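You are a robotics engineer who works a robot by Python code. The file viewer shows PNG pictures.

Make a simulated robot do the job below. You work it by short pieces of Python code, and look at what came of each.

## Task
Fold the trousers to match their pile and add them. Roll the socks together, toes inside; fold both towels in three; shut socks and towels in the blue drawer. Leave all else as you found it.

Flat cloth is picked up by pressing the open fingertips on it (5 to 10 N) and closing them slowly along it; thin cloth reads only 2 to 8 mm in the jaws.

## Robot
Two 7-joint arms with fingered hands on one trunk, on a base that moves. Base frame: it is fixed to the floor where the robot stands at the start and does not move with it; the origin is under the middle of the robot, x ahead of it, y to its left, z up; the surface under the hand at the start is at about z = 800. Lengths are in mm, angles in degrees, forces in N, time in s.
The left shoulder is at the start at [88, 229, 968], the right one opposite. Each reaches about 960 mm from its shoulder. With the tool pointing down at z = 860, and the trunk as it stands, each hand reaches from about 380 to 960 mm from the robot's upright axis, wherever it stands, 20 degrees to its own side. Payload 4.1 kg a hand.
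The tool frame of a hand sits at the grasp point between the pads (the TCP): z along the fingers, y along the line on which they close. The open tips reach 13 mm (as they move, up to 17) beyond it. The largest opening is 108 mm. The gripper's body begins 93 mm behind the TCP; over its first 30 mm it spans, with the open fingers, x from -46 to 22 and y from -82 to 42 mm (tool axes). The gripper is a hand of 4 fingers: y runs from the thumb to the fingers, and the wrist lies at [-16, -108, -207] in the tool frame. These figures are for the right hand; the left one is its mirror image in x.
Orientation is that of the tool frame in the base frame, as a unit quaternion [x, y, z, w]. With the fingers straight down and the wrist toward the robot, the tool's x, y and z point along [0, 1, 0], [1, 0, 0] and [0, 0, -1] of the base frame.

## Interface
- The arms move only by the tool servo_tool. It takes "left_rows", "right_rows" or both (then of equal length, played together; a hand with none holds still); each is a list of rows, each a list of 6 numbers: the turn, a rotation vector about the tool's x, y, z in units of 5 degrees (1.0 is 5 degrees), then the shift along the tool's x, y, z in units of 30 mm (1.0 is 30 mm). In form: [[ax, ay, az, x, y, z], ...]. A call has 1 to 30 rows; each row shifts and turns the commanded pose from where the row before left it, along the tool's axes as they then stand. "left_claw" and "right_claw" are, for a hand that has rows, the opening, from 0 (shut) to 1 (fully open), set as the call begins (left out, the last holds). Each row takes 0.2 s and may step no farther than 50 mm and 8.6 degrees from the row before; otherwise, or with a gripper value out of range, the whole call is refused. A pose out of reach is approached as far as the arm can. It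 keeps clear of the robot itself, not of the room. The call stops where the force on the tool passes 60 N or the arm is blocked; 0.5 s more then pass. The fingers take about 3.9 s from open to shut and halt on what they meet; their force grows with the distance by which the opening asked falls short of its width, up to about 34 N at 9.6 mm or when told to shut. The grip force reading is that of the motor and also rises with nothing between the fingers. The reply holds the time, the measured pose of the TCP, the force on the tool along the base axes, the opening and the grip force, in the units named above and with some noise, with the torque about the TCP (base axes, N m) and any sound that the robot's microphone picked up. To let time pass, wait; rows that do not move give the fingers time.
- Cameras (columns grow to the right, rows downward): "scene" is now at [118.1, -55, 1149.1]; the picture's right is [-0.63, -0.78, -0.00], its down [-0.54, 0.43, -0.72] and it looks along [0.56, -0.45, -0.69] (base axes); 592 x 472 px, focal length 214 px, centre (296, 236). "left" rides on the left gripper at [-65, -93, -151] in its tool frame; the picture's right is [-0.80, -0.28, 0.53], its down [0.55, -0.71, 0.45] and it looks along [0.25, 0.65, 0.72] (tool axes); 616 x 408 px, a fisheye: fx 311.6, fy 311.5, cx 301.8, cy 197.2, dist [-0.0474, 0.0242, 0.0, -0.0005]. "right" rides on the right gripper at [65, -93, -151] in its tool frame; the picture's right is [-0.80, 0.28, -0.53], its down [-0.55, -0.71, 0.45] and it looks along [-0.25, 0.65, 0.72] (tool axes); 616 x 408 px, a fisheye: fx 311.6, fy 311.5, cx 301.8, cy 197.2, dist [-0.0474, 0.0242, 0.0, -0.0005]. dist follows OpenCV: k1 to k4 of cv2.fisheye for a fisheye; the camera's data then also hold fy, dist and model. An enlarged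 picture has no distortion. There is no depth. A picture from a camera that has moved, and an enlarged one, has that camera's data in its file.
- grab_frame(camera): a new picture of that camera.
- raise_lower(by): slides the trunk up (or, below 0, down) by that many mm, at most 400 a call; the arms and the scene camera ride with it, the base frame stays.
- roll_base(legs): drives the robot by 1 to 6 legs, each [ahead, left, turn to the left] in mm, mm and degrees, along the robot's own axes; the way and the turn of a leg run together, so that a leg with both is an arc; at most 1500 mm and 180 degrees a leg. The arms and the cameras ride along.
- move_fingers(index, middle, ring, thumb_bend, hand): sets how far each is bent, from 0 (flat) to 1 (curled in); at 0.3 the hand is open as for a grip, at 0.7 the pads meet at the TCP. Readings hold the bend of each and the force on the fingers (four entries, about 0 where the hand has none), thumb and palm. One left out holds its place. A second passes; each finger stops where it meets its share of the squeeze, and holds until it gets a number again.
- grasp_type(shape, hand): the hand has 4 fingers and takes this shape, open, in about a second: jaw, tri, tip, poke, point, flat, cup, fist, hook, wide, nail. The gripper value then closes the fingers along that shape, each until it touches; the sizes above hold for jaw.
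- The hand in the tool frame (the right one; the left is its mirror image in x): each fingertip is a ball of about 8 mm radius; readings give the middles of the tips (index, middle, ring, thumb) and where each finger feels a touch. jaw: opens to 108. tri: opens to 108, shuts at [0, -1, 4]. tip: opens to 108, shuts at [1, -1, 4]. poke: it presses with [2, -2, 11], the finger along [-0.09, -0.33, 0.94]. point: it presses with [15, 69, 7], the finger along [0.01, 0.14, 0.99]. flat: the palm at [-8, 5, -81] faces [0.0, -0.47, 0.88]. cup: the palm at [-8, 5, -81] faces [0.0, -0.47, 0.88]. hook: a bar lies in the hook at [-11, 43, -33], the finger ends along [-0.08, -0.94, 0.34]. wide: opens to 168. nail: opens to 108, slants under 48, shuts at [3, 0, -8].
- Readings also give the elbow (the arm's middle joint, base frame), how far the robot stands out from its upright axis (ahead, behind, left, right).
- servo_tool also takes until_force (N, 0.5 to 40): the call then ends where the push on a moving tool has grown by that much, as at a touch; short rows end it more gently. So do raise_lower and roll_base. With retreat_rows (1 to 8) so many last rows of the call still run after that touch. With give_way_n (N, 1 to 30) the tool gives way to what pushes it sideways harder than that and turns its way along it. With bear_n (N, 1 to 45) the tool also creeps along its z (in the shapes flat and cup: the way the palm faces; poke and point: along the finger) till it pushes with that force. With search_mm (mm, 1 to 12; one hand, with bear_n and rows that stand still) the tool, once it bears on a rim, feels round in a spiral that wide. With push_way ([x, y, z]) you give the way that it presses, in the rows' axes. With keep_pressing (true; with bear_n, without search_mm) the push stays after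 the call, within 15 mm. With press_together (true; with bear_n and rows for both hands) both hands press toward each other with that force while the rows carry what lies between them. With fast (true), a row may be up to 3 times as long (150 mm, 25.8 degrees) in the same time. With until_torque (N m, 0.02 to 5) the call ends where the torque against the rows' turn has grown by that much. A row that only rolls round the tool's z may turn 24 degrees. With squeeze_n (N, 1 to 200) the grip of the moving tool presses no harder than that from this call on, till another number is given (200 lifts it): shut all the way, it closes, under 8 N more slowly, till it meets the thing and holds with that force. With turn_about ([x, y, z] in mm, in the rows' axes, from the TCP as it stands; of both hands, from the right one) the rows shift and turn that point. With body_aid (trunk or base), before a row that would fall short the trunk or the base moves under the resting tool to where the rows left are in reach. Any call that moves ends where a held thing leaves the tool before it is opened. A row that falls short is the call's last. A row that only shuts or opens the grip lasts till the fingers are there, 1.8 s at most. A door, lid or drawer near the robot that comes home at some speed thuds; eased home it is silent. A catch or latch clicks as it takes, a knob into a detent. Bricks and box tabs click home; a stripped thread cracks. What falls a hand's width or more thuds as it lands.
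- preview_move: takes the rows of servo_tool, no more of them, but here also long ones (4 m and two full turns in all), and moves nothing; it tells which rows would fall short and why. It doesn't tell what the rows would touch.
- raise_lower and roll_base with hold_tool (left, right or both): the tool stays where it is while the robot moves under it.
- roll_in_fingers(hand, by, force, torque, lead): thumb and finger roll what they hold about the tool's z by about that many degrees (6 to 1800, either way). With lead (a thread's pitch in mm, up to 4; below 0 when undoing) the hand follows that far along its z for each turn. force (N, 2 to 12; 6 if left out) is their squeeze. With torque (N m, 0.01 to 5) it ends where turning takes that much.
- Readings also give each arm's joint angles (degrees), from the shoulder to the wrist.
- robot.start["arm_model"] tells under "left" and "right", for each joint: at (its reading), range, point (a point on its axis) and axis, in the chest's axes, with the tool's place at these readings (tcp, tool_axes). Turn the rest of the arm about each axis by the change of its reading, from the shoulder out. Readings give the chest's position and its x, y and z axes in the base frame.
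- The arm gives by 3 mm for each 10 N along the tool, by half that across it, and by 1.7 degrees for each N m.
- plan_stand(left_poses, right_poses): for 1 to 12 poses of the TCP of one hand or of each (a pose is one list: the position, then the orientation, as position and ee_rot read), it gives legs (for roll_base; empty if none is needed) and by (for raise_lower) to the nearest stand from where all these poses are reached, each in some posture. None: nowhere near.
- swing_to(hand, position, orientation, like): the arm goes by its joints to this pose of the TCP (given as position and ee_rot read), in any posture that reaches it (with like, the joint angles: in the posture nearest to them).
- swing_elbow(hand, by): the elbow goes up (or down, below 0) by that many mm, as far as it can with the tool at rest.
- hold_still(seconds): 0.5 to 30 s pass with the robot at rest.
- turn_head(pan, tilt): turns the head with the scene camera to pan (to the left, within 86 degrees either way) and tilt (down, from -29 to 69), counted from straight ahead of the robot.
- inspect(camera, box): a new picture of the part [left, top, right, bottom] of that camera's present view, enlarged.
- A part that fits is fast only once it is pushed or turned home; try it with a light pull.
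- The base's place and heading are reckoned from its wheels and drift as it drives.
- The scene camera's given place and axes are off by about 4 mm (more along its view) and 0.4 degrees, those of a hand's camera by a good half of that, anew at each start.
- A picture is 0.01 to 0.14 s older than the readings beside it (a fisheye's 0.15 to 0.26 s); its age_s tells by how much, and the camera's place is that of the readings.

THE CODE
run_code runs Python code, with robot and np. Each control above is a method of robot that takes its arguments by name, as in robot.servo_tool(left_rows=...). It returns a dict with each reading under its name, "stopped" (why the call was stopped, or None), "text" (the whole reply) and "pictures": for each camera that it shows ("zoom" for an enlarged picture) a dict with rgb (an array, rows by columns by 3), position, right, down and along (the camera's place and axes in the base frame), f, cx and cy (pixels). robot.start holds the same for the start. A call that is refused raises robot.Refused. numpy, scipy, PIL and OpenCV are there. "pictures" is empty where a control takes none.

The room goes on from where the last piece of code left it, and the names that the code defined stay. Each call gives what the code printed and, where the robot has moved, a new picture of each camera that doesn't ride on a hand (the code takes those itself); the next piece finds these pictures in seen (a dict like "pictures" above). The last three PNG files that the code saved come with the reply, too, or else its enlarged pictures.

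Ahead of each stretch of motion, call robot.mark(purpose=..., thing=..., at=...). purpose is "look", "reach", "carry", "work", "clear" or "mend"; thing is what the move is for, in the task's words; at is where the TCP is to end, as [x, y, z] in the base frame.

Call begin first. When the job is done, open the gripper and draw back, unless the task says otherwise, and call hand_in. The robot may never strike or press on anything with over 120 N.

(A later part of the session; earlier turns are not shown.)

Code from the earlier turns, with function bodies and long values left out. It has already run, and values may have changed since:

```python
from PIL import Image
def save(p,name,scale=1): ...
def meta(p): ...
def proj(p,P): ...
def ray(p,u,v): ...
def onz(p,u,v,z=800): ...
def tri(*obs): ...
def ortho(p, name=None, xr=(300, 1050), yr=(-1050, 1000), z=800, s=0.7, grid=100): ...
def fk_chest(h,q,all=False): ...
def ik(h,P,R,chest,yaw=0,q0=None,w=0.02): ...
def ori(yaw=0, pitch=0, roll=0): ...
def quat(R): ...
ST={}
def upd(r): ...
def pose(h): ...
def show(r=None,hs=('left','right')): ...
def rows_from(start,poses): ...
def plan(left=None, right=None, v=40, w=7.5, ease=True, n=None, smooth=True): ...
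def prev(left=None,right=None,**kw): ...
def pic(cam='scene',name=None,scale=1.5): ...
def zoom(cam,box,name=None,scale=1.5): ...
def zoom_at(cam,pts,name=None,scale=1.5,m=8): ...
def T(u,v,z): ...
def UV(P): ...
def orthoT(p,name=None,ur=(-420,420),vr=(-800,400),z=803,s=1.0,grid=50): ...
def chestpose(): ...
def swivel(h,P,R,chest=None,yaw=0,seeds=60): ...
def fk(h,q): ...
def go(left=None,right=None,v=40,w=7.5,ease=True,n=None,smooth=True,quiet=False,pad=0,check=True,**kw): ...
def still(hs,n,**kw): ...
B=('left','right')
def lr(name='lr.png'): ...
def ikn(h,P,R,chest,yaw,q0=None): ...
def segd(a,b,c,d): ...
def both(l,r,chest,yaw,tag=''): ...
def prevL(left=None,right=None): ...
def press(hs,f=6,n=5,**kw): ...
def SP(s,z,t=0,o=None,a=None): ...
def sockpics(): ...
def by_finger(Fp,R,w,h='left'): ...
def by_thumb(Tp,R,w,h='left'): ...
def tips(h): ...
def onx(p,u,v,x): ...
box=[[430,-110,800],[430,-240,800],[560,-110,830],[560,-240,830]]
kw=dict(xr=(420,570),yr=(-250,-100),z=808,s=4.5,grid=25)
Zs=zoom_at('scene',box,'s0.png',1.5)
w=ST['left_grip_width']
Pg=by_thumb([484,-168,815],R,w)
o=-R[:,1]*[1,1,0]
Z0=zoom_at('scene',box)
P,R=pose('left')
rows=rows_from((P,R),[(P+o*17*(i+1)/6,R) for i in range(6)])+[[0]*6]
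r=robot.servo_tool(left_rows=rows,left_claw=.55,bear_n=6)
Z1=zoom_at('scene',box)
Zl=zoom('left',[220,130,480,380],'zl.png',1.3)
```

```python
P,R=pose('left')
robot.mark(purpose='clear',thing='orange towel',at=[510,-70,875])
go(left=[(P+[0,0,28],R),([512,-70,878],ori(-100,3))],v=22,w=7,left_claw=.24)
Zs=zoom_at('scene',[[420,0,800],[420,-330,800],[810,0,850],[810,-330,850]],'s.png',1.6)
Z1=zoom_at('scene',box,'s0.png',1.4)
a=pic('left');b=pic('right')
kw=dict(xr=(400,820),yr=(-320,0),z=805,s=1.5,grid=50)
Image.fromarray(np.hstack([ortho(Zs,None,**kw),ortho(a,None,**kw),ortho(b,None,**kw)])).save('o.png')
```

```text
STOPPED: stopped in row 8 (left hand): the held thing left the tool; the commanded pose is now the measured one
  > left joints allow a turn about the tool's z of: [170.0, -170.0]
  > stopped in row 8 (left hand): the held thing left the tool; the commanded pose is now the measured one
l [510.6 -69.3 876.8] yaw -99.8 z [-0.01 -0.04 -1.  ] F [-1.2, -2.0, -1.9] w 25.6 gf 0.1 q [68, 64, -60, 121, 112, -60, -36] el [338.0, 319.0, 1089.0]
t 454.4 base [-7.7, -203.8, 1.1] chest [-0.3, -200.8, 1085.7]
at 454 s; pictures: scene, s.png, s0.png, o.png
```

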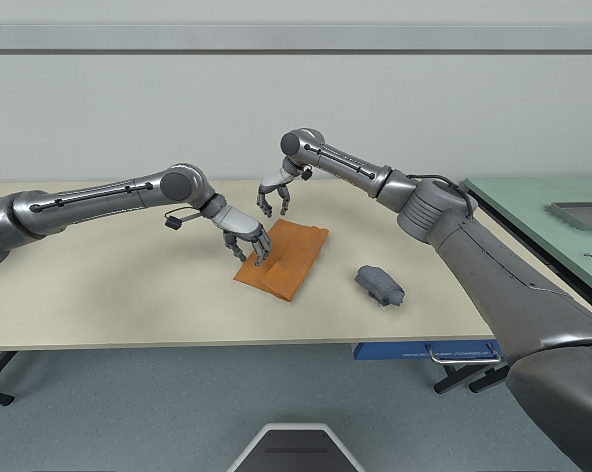

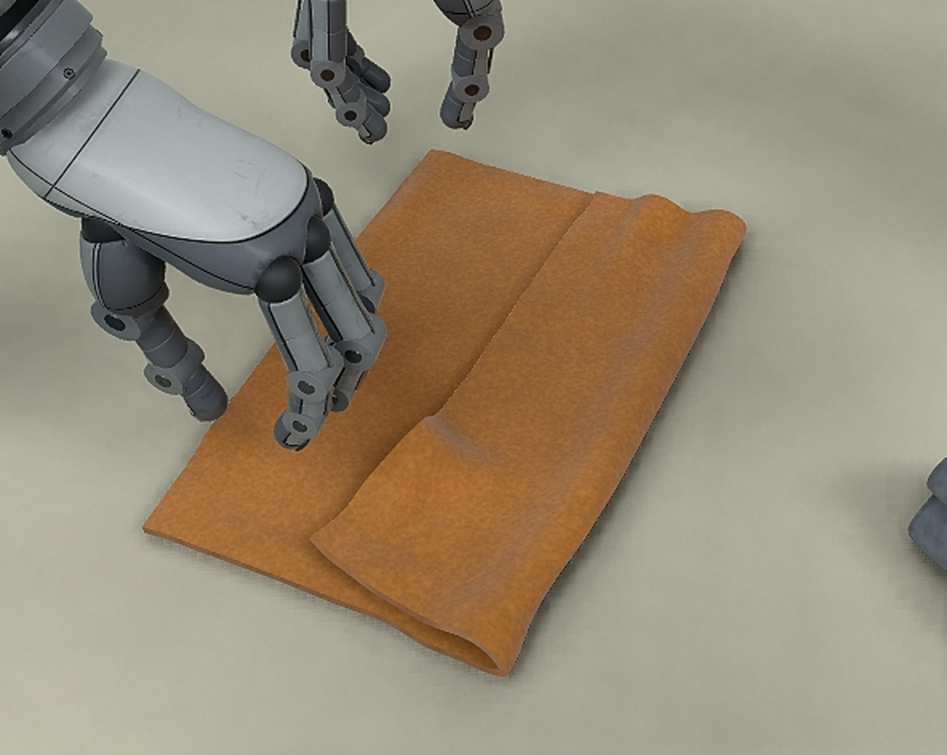

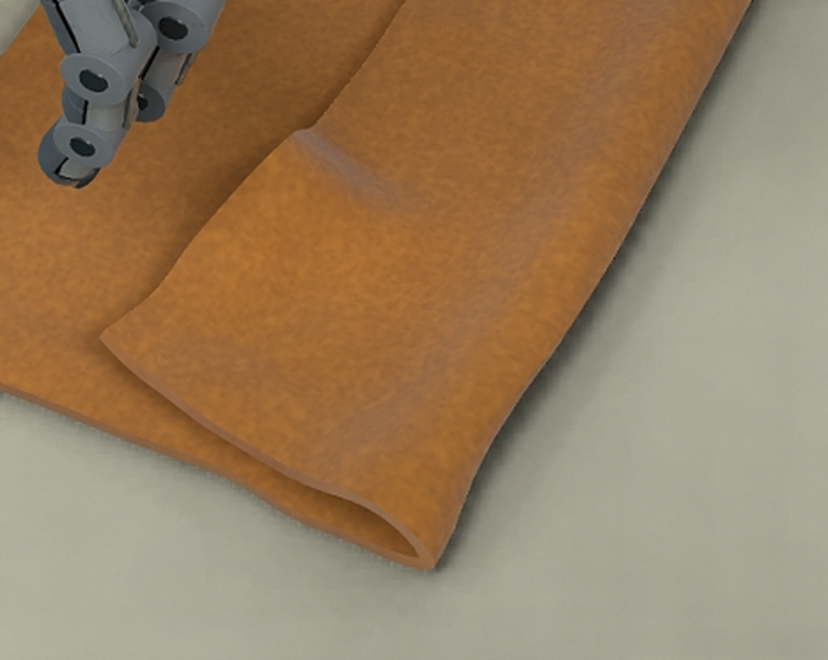

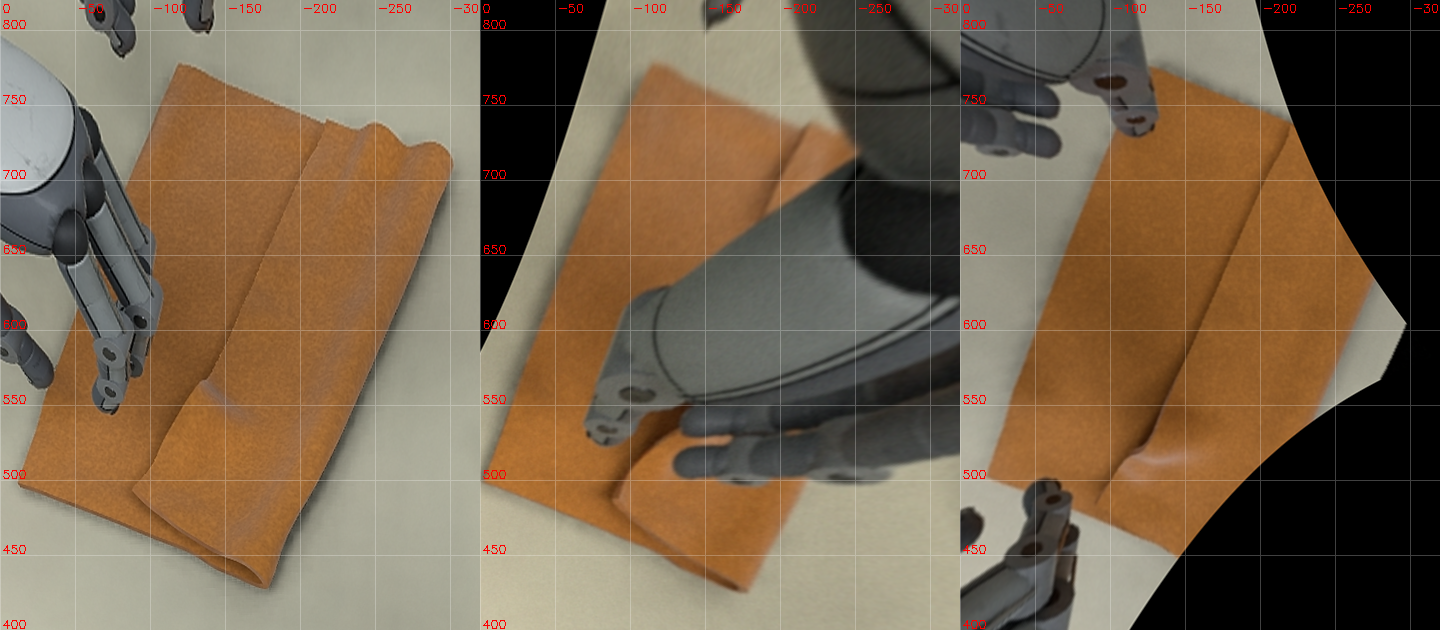

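```python
def edge_grips(Cn,Cf,u=23,v=20):
    # Cn, Cf: near and far corner of the hem on the +y side
    e=np.r_[Cf[:2]-Cn[:2],0]; Lh=np.linalg.norm(e); e/=Lh; nrm=np.array([-e[1],e[0],0]); th=np.degrees(np.arctan2(e[1],e[0]))
    return np.r_[Cn[:2],0]+u*e-v*nrm, np.r_[Cf[:2],0]-u*e-v*nrm, th, Lh
Cn=onz(Zs,143/1.6,527/1.6,804); Cf=onz(Zs,433/1.6,150/1.6,804); print(Cn,Cf)
GL,GR,th,Lh=edge_grips(Cn,Cf); print(GL,GR,th,Lh)
RL=ori(th-90,0); RR=ori(th+90,0)
robot.mark(purpose='mend',thing='orange towel',at=(GL+[0,0,816]).tolist())
go(left=[(GL+[0,0,835],RL)],right=[(GR+[0,0,835],RR)],v=20,left_claw=.19,right_claw=.19)
Zl=zoom('left',[220,150,460,380]); Zr=zoom('right',[156,150,396,380])
Image.fromarray(np.hstack([Zl['rgb'],Zr['rgb']])).save('z.png')
Image.fromarray(np.hstack([ortho(Zl,None,xr=(450,570),yr=(-100,20),z=803,s=5,grid=20),ortho(Zr,None,xr=(700,820),yr=(-190,-70),z=803,s=5,grid=20)])).save('o.png')
print(tips('left'),tips('right'))
```

```text
[498.93292192 -11.74079835 804.        ] [ 778.26776005 -119.95831797  804.        ]
[513.15472944 -38.69891755   0.        ] [ 749.5959809  -130.29896979    0.        ] -21.17693907329204 299.5646563733254
  > left joints allow a turn about the tool's z of: [150.0, -180.0]
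  > right joints allow a turn about the tool's z of: [130.0, -30.0]
l [513.  -38.3 834.8] yaw -111.0 z [-0. -0. -1.] F [-1.8, -1.3, -1.1] w 19.2 gf 0.1 q [65, 63, -60, 116, 114, -67, -52] el [340.0, 316.0, 1069.0]
r [ 748.9 -131.3  834.7] yaw 69.1 z [ 0. -0. -1.] F [-0.3, -0.7, -0.7] w 20.6 gf 0.1 q [75, 24, -60, 70, 82, -60, -12] el [466.0, -470.0, 1028.0]
t 456.5 base [-7.7, -203.8, 1.1] chest [-0.4, -200.9, 1085.7]
[[498.7 -51.6 830.7]
 [515.5 -58.6 829.2]
 [532.3 -65.7 835.5]
 [520.9 -20.7 831.8]] [[ 747.3 -111.6  830.8]
 [ 764.3 -117.6  830.9]
 [ 781.4 -123.6  835. ]
 [ 743.1 -149.2  831.8]]
at 457 s; pictures: scene, z.png, o.png
```

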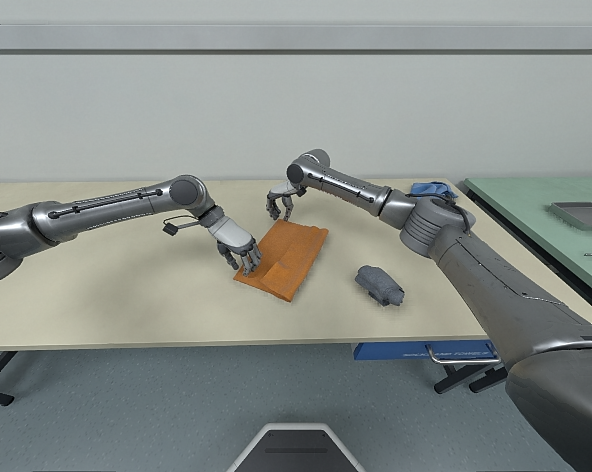

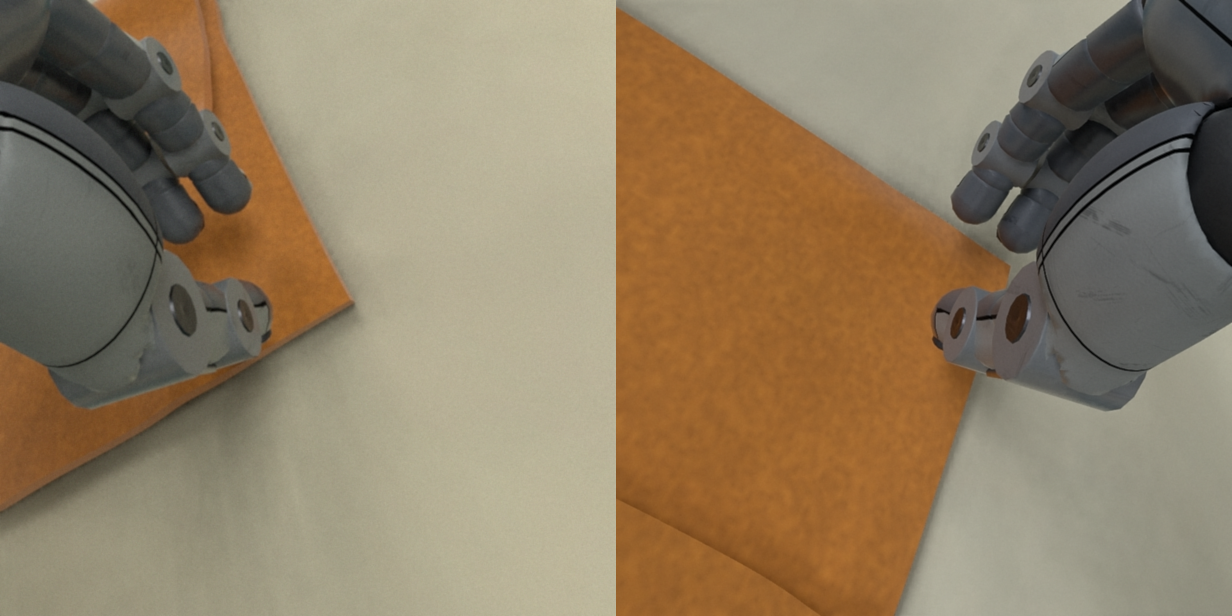

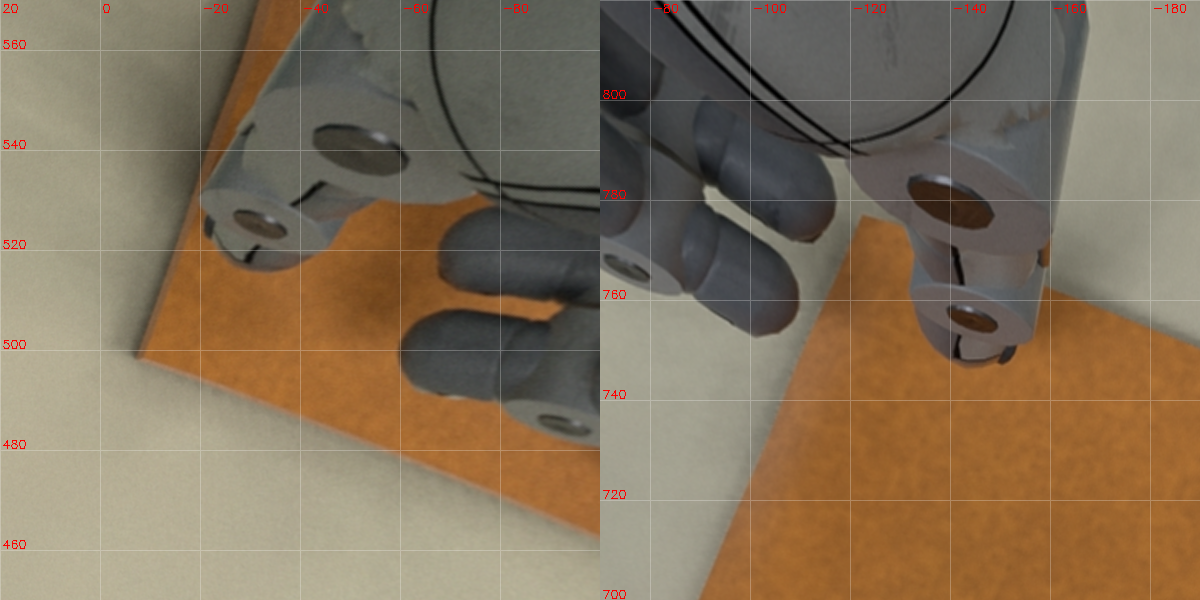

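```python
PL,RL=pose('left');PR,RR=pose('right')
robot.mark(purpose='reach',thing='orange towel',at=[PL[0],PL[1],815])
go(left=[([PL[0],PL[1],814.5],RL)],right=[([PR[0]-.5,PR[1]-1.5,814.5],RR)],v=10,quiet=True)
press(B,7,n=3)
still(B,6,bear_n=7,left_claw=0,right_claw=0,squeeze_n=16)
PL,RL=pose('left');PR,RR=pose('right')
robot.mark(purpose='work',thing='orange towel',at=[630,-90,870])
go(left=[(PL+[-2,-8,55],RL)],right=[(PR+[-2,-6,55],RR)],v=20)
Zl=zoom('left',[220,150,460,380]); Zr=zoom('right',[156,150,396,380])
Image.fromarray(np.hstack([Zl['rgb'],Zr['rgb']])).save('z.png')
Zs=zoom_at('scene',[[420,0,800],[420,-330,800],[810,0,900],[810,-330,850]],'s.png',1.6)
```

```text
> left joints allow a turn about the tool's z of: [150.0, -180.0]
  > right joints allow a turn about the tool's z of: [130.0, -30.0]
l [513.4 -38.6 815.1] yaw -111.0 z [-0. -0. -1.] F [0.6, -1.5, 5.1] w 21.0 gf 0.0 q [63, 62, -61, 116, 112, -66, -53] el [340.0, 315.0, 1057.0]
r [ 749.  -132.4  815.1] yaw 69.0 z [ 0.  0. -1.] F [-1.9, 0.0, 7.2] w 20.0 gf 0.1 q [74, 23, -60, 69, 81, -58, -14] el [463.0, -468.0, 1016.0]
t 458.6 base [-7.7, -203.8, 1.1] chest [-1.7, -201.2, 1085.9]
  > left joints allow a turn about the tool's z of: [150.0, -180.0]
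  > right joints allow a turn about the tool's z of: [130.0, -30.0]
l [514.  -38.4 815.5] yaw -111.0 z [-0. -0. -1.] F [-0.2, -2.4, 6.8] w 0.0 gf 15.8 q [63, 62, -61, 115, 112, -66, -53] el [340.0, 314.0, 1056.0]
r [ 748.4 -131.6  815.7] yaw 69.1 z [ 0.01 -0.   -1.  ] F [-0.4, 1.2, 6.9] w 0.0 gf 16.1 q [74, 23, -60, 69, 81, -58, -14] el [463.0, -467.0, 1016.0]
t 461.7 base [-7.6, -203.8, 1.1] chest [-2.0, -201.2, 1085.8]
    left finger forces [0.0, 0.1, 0.1, 0.0, 0.0, 0.0] tips [[-8.8, 4.7, 5.0], [9.0, 0.3, 2.4], [27.5, 0.9, 0.7], [-1.5, -2.0, 3.2]]
    right finger forces [0.1, 0.1, 0.0, 0.0, 0.1, 0.1] tips [[2.8, 1.6, 3.0], [-10.4, 3.0, 5.0], [-27.3, -0.1, 0.3], [0.1, -8.6, 3.2]]
  > left joints allow a turn about the tool's z of: [150.0, -180.0]
  > right joints allow a turn about the tool's z of: [140.0, -30.0]
l [511.7 -46.2 866.7] yaw -111.0 z [-0. -0. -1.] F [-0.9, -1.2, -1.0] w 0.0 gf 2.8 q [67, 63, -58, 117, 116, -69, -49] el [343.0, 314.0, 1080.0]
r [ 747.5 -138.3  867.2] yaw 69.1 z [ 0. -0. -1.] F [-0.4, -0.4, -0.7] w 0.0 gf 16.4 q [76, 26, -58, 72, 83, -62, -11] el [467.0, -478.0, 1042.0]
t 463.2 base [-7.7, -203.8, 1.1] chest [-0.4, -200.9, 1085.7]
at 464 s; pictures: scene, z.png, s.png
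```

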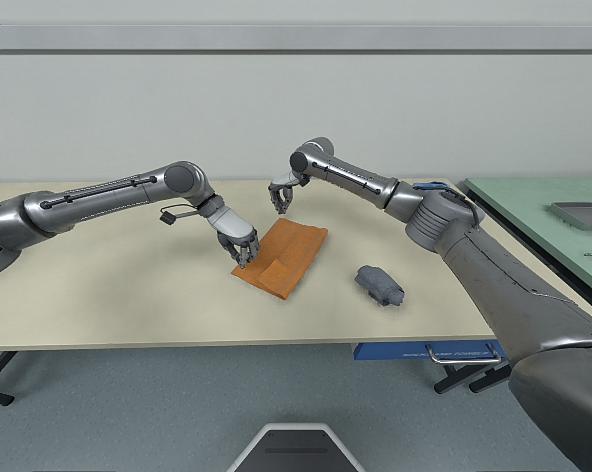

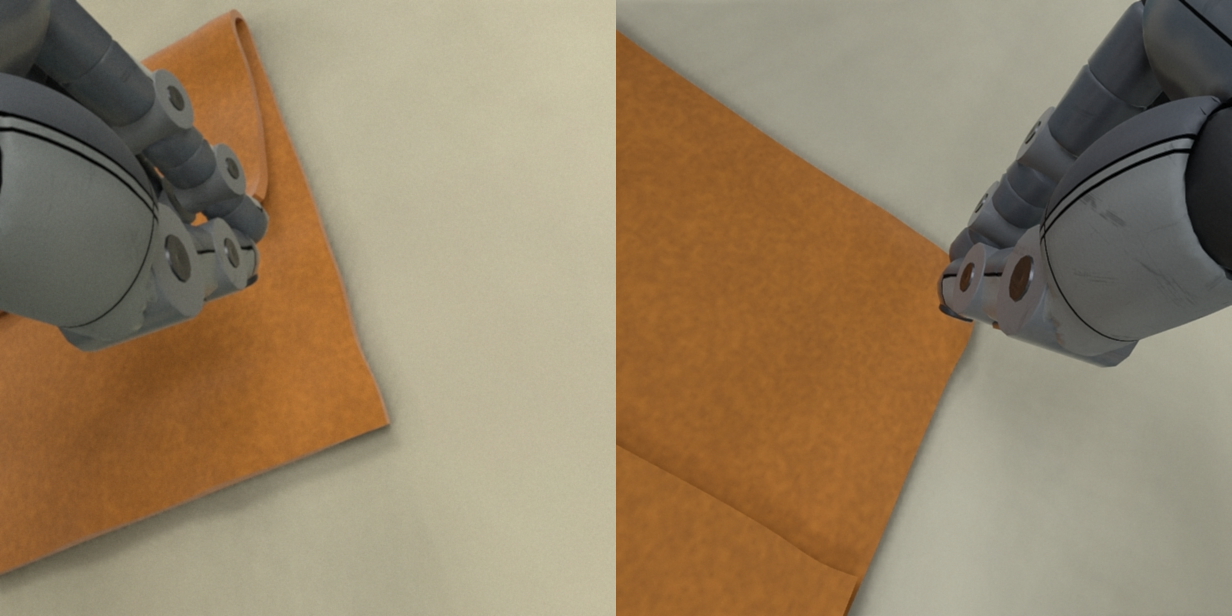

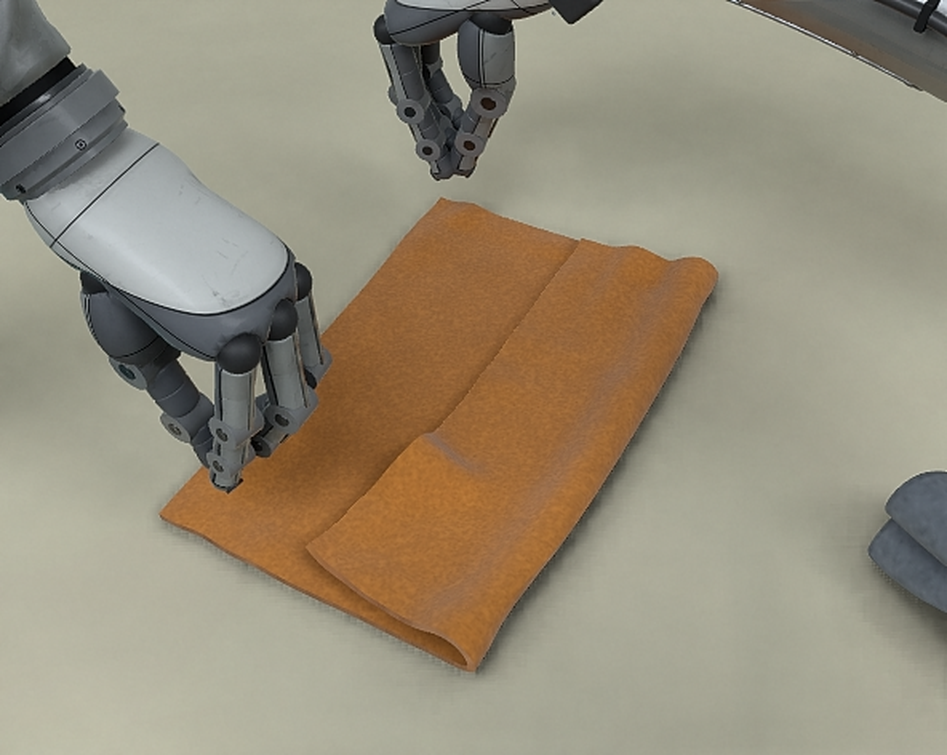

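```python
a=pic('left');b=pic('right')
kw=dict(xr=(400,820),yr=(-330,20),z=806,s=1.8,grid=50)
Image.fromarray(np.hstack([ortho(Zs,None,**kw),ortho(a,None,**kw)])).save('o.png')
for nm,uv,z in [('En',(160,514),804),('Ef',(441,198),804),('Nn',(477,668),806),('Nm',(620,455),808),('Nf',(718,275),810),('Fn',(306,545),808),('Ff',(579,239),808)]:
    print(nm,onz(Zs,uv[0]/1.6,uv[1]/1.6,z).round())
```

```text
En [520.  -0. 804.]
Ef [ 786. -122.  804.]
Nn [ 435. -166.  806.]
Nm [ 561. -235.  808.]
Nf [ 705. -299.  810.]
Fn [499. -78. 808.]
Ff [ 740. -214.  808.]
at 464 s; pictures: o.png
```

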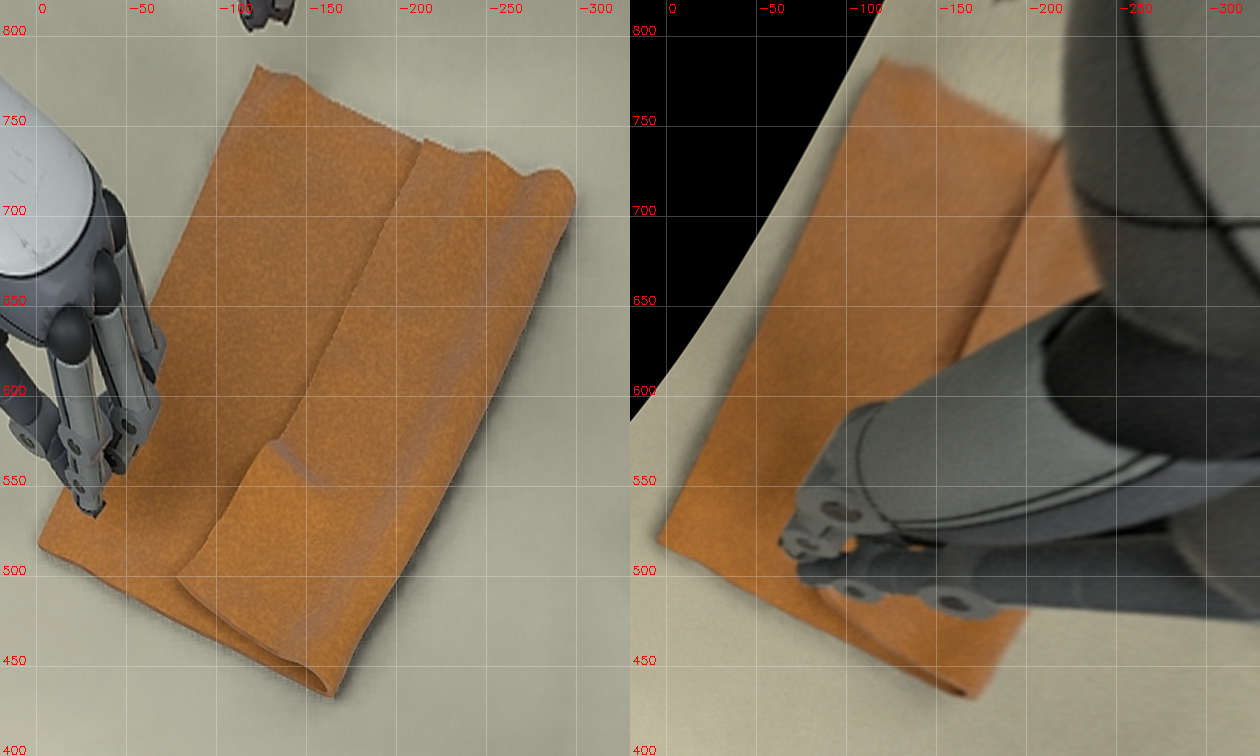

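```python
th=-26.; e=np.r_[np.cos(np.radians(th)),np.sin(np.radians(th)),0]; nn=np.array([-e[1],e[0],0])
NL=np.array([471,-183,0.]); NR=np.array([671,-283,0.])
RL=ori(th-90,-13); RR=ori(th+90,13); w=25
PL=by_finger(NL-10*nn+[0,0,809],RL,w); PR=by_thumb(NR-10*nn+[0,0,809],RR,w,'right')
print(PL,PR)
robot.mark(purpose='reach',thing='orange towel',at=PL.tolist())
go(left=[(PL-3*nn+[0,0,40],RL),(PL-2*nn+[0,0,18],RL)],right=[(PR-3*nn+[0,0,40],RR),(PR-2*nn+[0,0,18],RR)],v=28,left_claw=.23,right_claw=.23)
Zl=zoom('left',[220,150,460,380]); Zr=zoom('right',[156,150,396,380])
Image.fromarray(np.hstack([Zl['rgb'],Zr['rgb']])).save('z.png')
Image.fromarray(np.hstack([ortho(Zl,None,xr=(410,530),yr=(-240,-120),z=808,s=5,grid=20),ortho(Zr,None,xr=(610,730),yr=(-340,-220),z=808,s=5,grid=20)])).save('o.png')
print(tips('left'),tips('right'))
```

```text
[ 468.90013218 -171.33716283  817.6214524 ] [ 672.97175011 -272.11379707  817.35921842]
  > left joints allow a turn about the tool's z of: [170.0, -160.0]
  > right joints allow a turn about the tool's z of: [160.0, -170.0]
l [ 467.5 -173.9  834.5] yaw -116.2 z [ 0.1   0.2  -0.97] F [-0.8, -0.8, -0.6] w 24.4 gf 0.1 q [76, 45, -70, 124, 96, -68, -26] el [423.0, 207.0, 1074.0]
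r [ 670.7 -273.3  834.6] yaw 63.6 z [ 0.1   0.2  -0.97] F [-1.0, -0.9, -0.4] w 23.6 gf 0.0 q [54, 50, -51, 107, 75, -48, -2] el [376.0, -662.0, 978.0]
t 466.6 base [-7.7, -203.8, 1.1] chest [-0.7, -202.5, 1085.4]
[[ 451.  -186.3  825.6]
 [ 468.2 -194.4  825.8]
 [ 484.1 -204.   830. ]
 [ 478.2 -156.   836.2]] [[ 672.  -251.7  834.7]
 [ 688.7 -259.7  835.3]
 [ 704.1 -268.1  839. ]
 [ 663.1 -291.   826.2]]
at 467 s; pictures: scene, z.png, o.png
```

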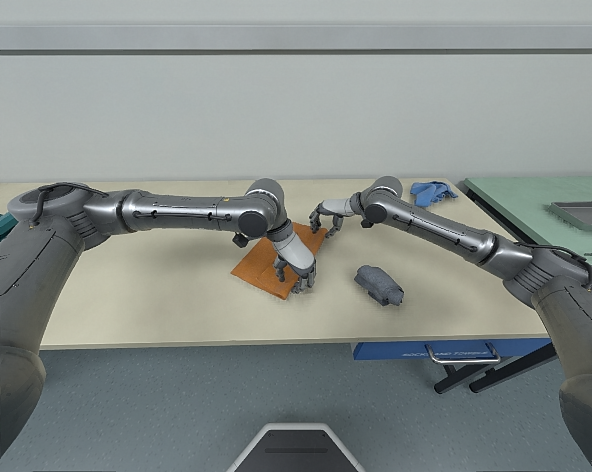

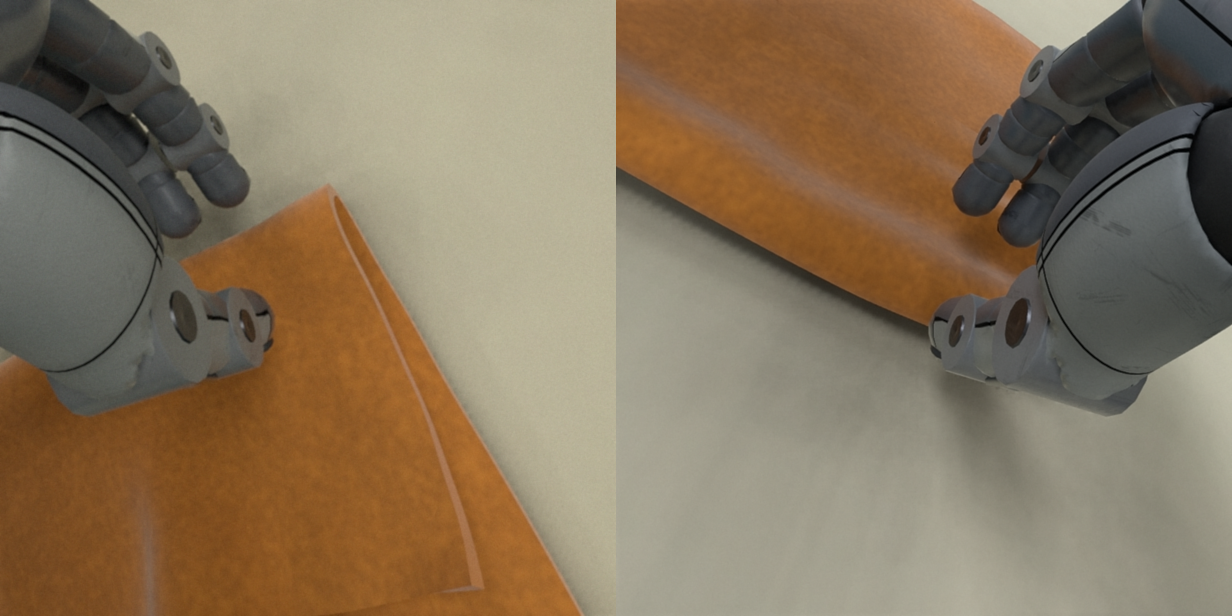

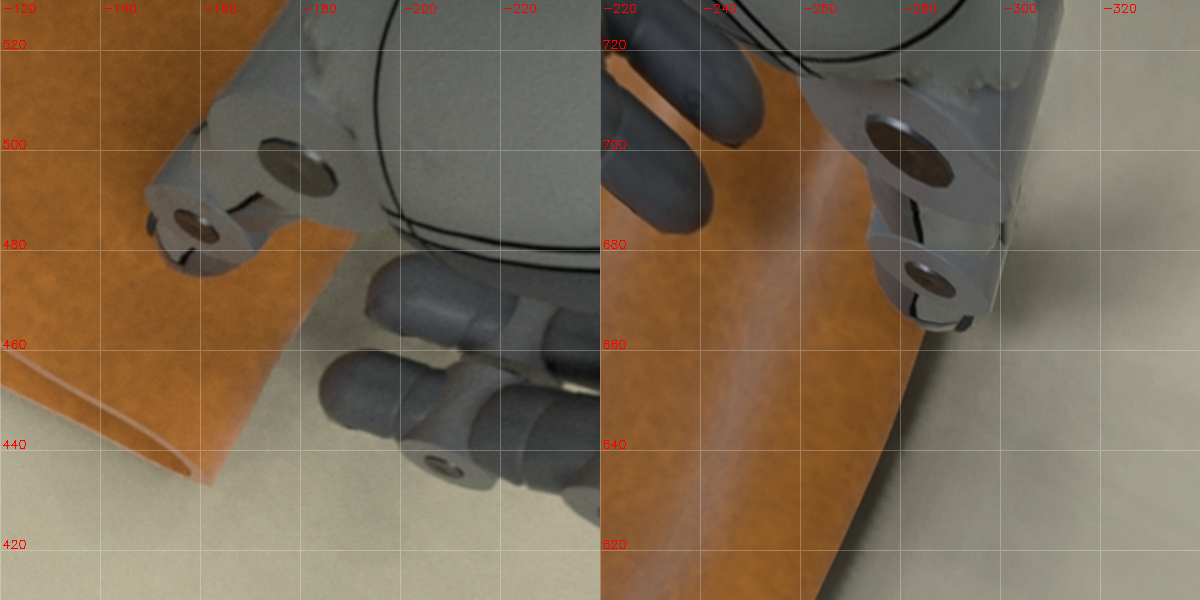

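```python
PL,RL=pose('left');PR,RR=pose('right')
PL=PL+2*nn; PR=PR-4.5*nn; PL[2]=817.3; PR[2]=817
go(left=[(PL,RL)],right=[(PR,RR)],v=10); print(tips('left'),tips('right'))
go(left=[(PL+[0,0,-3],RL)],right=[(PR+[0,0,-3],RR)],n=4,ease=False,pad=3,left_claw=0,right_claw=0,squeeze_n=14)
print(ST['left_fingertips'],ST['right_fingertips'])
Zl=zoom('left',[220,150,460,380]); Zr=zoom('right',[156,150,396,380])
Image.fromarray(np.hstack([Zl['rgb'],Zr['rgb']])).save('z.png')
Zs=zoom_at('scene',[[420,-100,800],[420,-330,800],[740,-100,850],[740,-330,850]],'s.png',1.6)
```

```text
> left joints allow a turn about the tool's z of: [170.0, -160.0]
  > right joints allow a turn about the tool's z of: [110.0, -170.0]
l [ 468.3 -171.4  817.7] yaw -116.2 z [ 0.1   0.2  -0.97] F [-0.5, -2.8, -0.6] w 24.4 gf 0.0 q [74, 44, -72, 124, 94, -68, -26] el [421.0, 208.0, 1064.0]
r [ 669.4 -277.2  818.7] yaw 63.6 z [ 0.1   0.2  -0.97] F [-1.3, -1.5, 2.3] w 23.6 gf 0.0 q [53, 50, -52, 106, 74, -47, -3] el [371.0, -663.0, 970.0]
t 467.8 base [-7.7, -203.8, 1.1] chest [-1.1, -202.7, 1085.4]
[[ 451.8 -183.8  808.8]
 [ 469.  -191.9  809. ]
 [ 484.9 -201.5  813.2]
 [ 479.  -153.5  819.4]] [[ 670.7 -255.6  818.8]
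 [ 687.4 -263.6  819.4]
 [ 702.8 -272.   823.1]
 [ 661.8 -294.9  810.4]]
  > left joints allow a turn about the tool's z of: [170.0, -160.0]
  > right joints allow a turn about the tool's z of: [110.0, -170.0]
l [ 469.1 -172.2  815.9] yaw -116.2 z [ 0.1   0.2  -0.97] F [0.4, -2.2, 4.3] w 0.0 gf 14.0 q [74, 44, -72, 123, 93, -68, -26] el [421.0, 207.0, 1062.0]
r [ 668.5 -277.3  816.7] yaw 63.7 z [ 0.1   0.2  -0.97] F [0.1, -1.3, 6.5] w 0.0 gf 13.6 q [53, 50, -52, 106, 74, -47, -4] el [370.0, -664.0, 968.0]
t 469.7 base [-7.6, -203.8, 1.1] chest [-1.9, -202.5, 1085.4]
[[-9.2, 7.2, 4.4], [9.7, 8.5, 4.7], [27.8, 1.4, 0.9], [-0.8, -8.3, 4.5]] [[9.4, 3.5, 4.3], [-8.4, 6.8, 3.6], [-27.0, 1.4, 0.3], [1.0, -9.4, 3.7]]
at 470 s; pictures: scene, z.png, s.png
```

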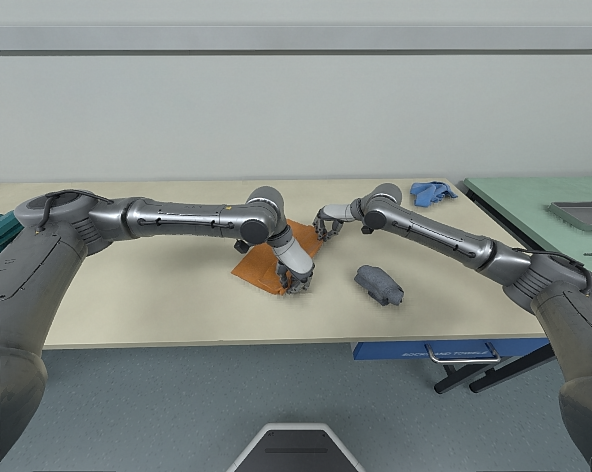

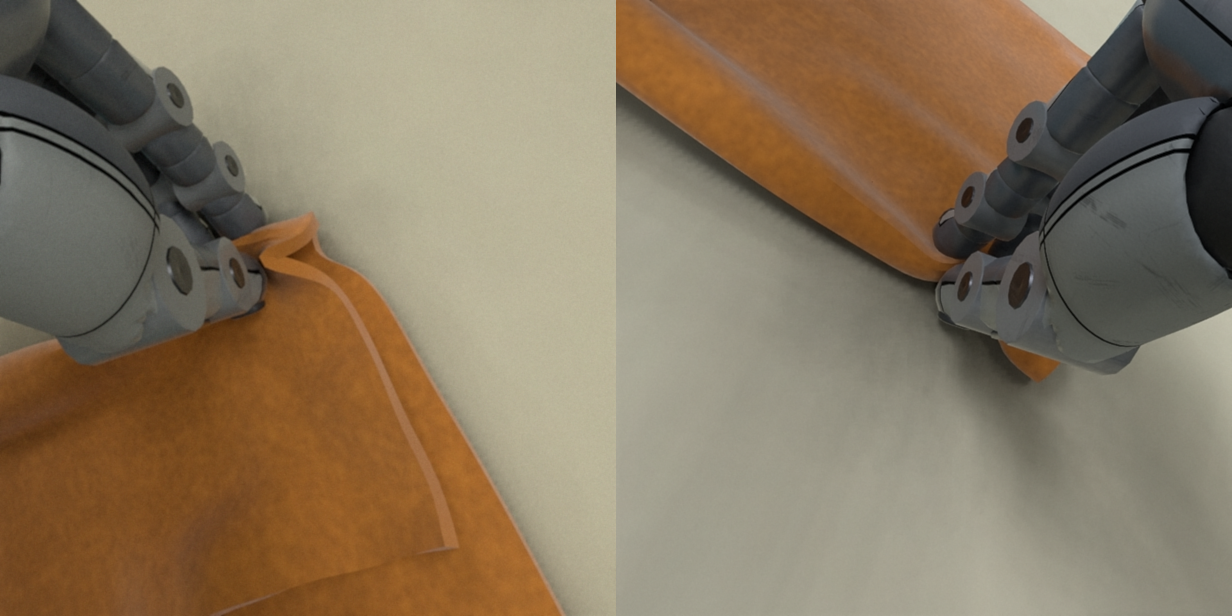

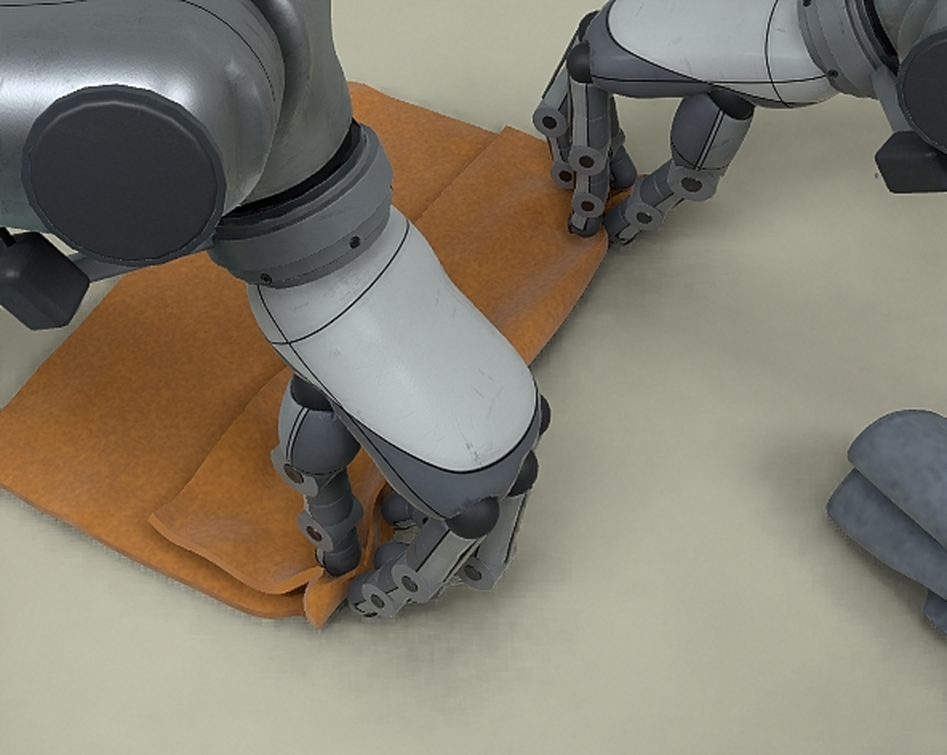

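```python
PL0,RL=pose('left');PR0,RR=pose('right')
def fl(s,z,p): return (np.r_[(PL0+s*nn)[:2],z],ori(th-90,p)),(np.r_[(PR0+s*nn)[:2],z],ori(th+90,-p))
W=[fl(12,840,-11),fl(45,880,-5),fl(80,915,0)]
robot.mark(purpose='work',thing='orange towel',at=W[-1][0][0].tolist())
go(left=[a for a,b in W],right=[b for a,b in W],v=18)
Zl=zoom('left',[150,130,520,408]); Zr=zoom('right',[60,130,430,408])
Image.fromarray(np.hstack([Zl['rgb'],Zr['rgb']])).save('z.png')
Zs=zoom_at('scene',[[420,20,800],[420,-300,800],[800,0,900],[780,-300,900]],'s.png',1.6)
```

```text
> left joints allow a turn about the tool's z of: [150.0, -180.0]
  > right joints allow a turn about the tool's z of: [180.0, -70.0]
l [ 503.5 -100.6  914.1] yaw -116.2 z [-0.  0. -1.] F [-0.2, -1.9, -1.3] w 0.0 gf 13.9 q [74, 57, -57, 117, 119, -72, -45] el [378.0, 278.0, 1100.0]
r [ 704.2 -206.   911. ] yaw 64.2 z [-0.01  0.   -1.  ] F [-1.1, 0.2, -0.2] w 0.0 gf 14.3 q [73, 39, -55, 92, 81, -66, 2] el [448.0, -566.0, 1052.0]
t 472.7 base [-7.7, -203.8, 1.1] chest [-0.4, -201.7, 1085.9]
at 474 s; pictures: scene, z.png, s.png
```

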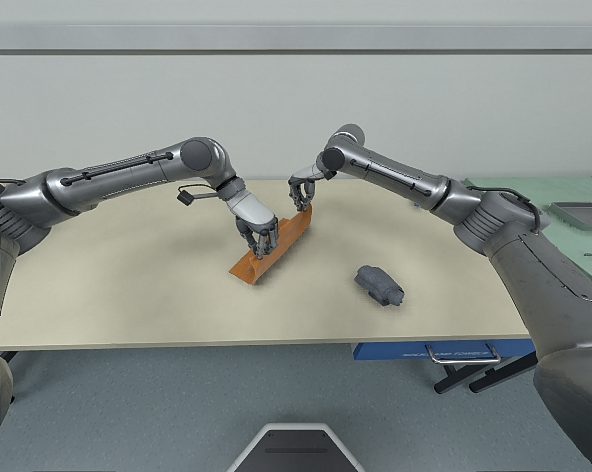

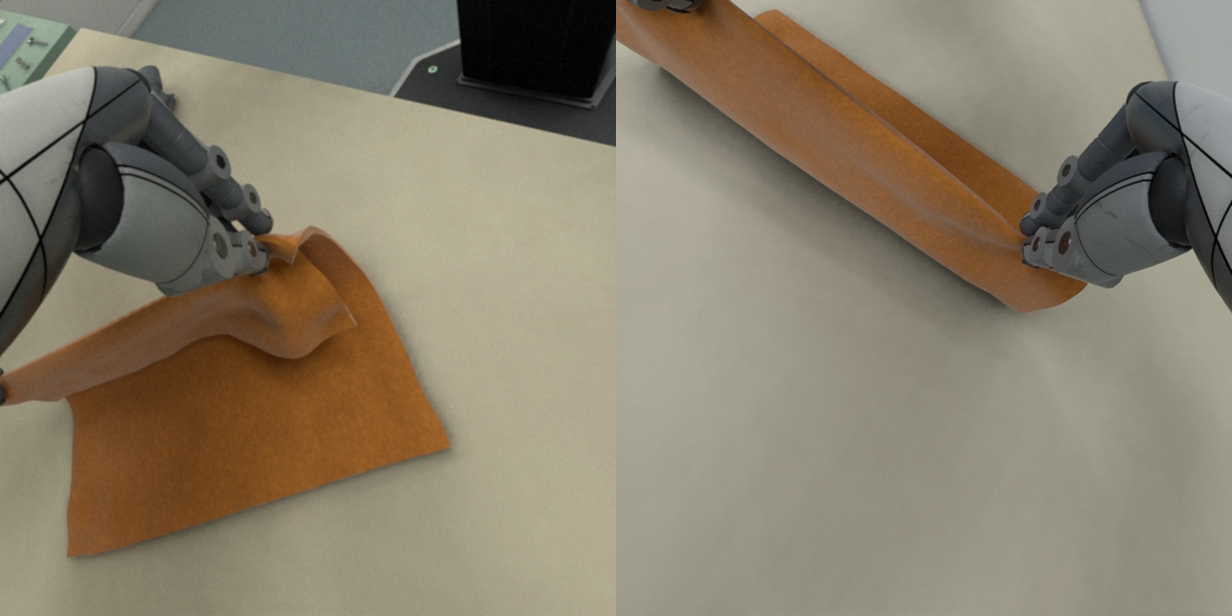

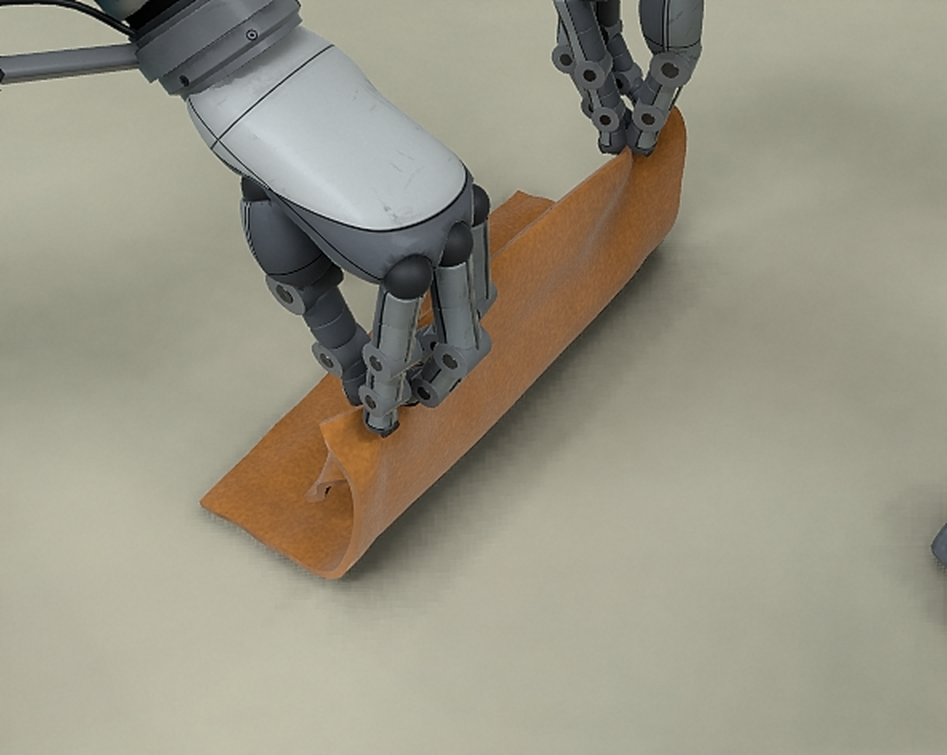

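```python
print('flap near corner',tri((Zl,355,325),(Zs,308/1.6,497/1.6)))
En=onz(Zl,450,447,803); Ef=onz(Zl,68,556,803); print(En,Ef,onz(Zs,201/1.6,503/1.6,803),onz(Zs,519/1.6,191/1.6,803))
print('bend near',onz(Zs,338/1.6,577/1.6,806))
for nm,X,P0_ in (('near',En,PL0),('far',Ef,PR0)): print(nm,'s of hem',(X-P0_)@nn,'e',(X-P0_)@e)
for z in (815,825,835): print(z,[((onz(Zl,*uv,z)-PL0)@nn).round() for uv in [(355,325),(295,358),(230,335),(130,385),(65,398)]])
```

```text
flap near corner (array([507.01428962, -52.85649306, 829.92788249]), [2.1694439324847545, 2.169443932484816])
[525.86048784  13.50333296 803.        ] [ 788.88179026 -133.92472031  803.        ] [525.057769     7.08706822 803.        ] [ 786.18467598 -136.24212753  803.        ]
bend near [480.21912481 -70.42300883 806.        ]
near s of hem 191.79121019101842 e -30.390994499130578
far s of hem 181.63675121858344 e 45.346850591758646
815 [np.float64(122.0), np.float64(124.0), np.float64(90.0), np.float64(86.0), np.float64(68.0)]
825 [np.float64(124.0), np.float64(126.0), np.float64(93.0), np.float64(90.0), np.float64(72.0)]
835 [np.float64(126.0), np.float64(128.0), np.float64(96.0), np.float64(93.0), np.float64(76.0)]
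at 474 s; pictures: none, as the robot has not moved
```

```python
def fl2(sl,sr,z,p): return (np.r_[(PL0+sl*nn-3*e)[:2],z],ori(th-90-2,p)),(np.r_[(PR0+sr*nn+1*e)[:2],z],ori(th+90-2,-p))
W=[fl2(64,70,906,16),fl2(64,68,891,22),fl2(105,102,872,22),fl2(150,143,846,22),fl2(179,171,826,22)]
robot.mark(purpose='work',thing='orange towel',at=W[-1][0][0].tolist())
go(left=[a for a,b in W],right=[b for a,b in W],v=15,w=6)
Zl=zoom('left',[150,130,520,408]); Zr=zoom('right',[60,130,430,408])
Image.fromarray(np.hstack([Zl['rgb'],Zr['rgb']])).save('z.png')
Zs=zoom_at('scene',[[450,50,800],[450,-250,800],[820,30,900],[780,-280,900]],'s.png',1.6)
```

```text
> left joints allow a turn about the tool's z of: [120.0, -70.0]
  > right joints allow a turn about the tool's z of: [90.0, 0.0]
l [545.2  -9.2 825.4] yaw -117.5 z [-0.17 -0.33 -0.93] F [0.7, -3.4, 0.3] w 0.0 gf 14.1 q [55, 57, -48, 92, 134, -82, -79] el [338.0, 305.0, 1010.0]
r [ 744.9 -122.3  825.6] yaw 61.7 z [-0.17 -0.33 -0.93] F [-3.1, 2.4, 0.2] w 0.0 gf 14.0 q [86, 10, -67, 46, 83, -75, -10] el [465.0, -356.0, 1067.0]
t 477.2 base [-7.7, -203.8, 1.1] chest [-0.3, -200.3, 1085.6]
at 477 s; pictures: scene, z.png, s.png
```

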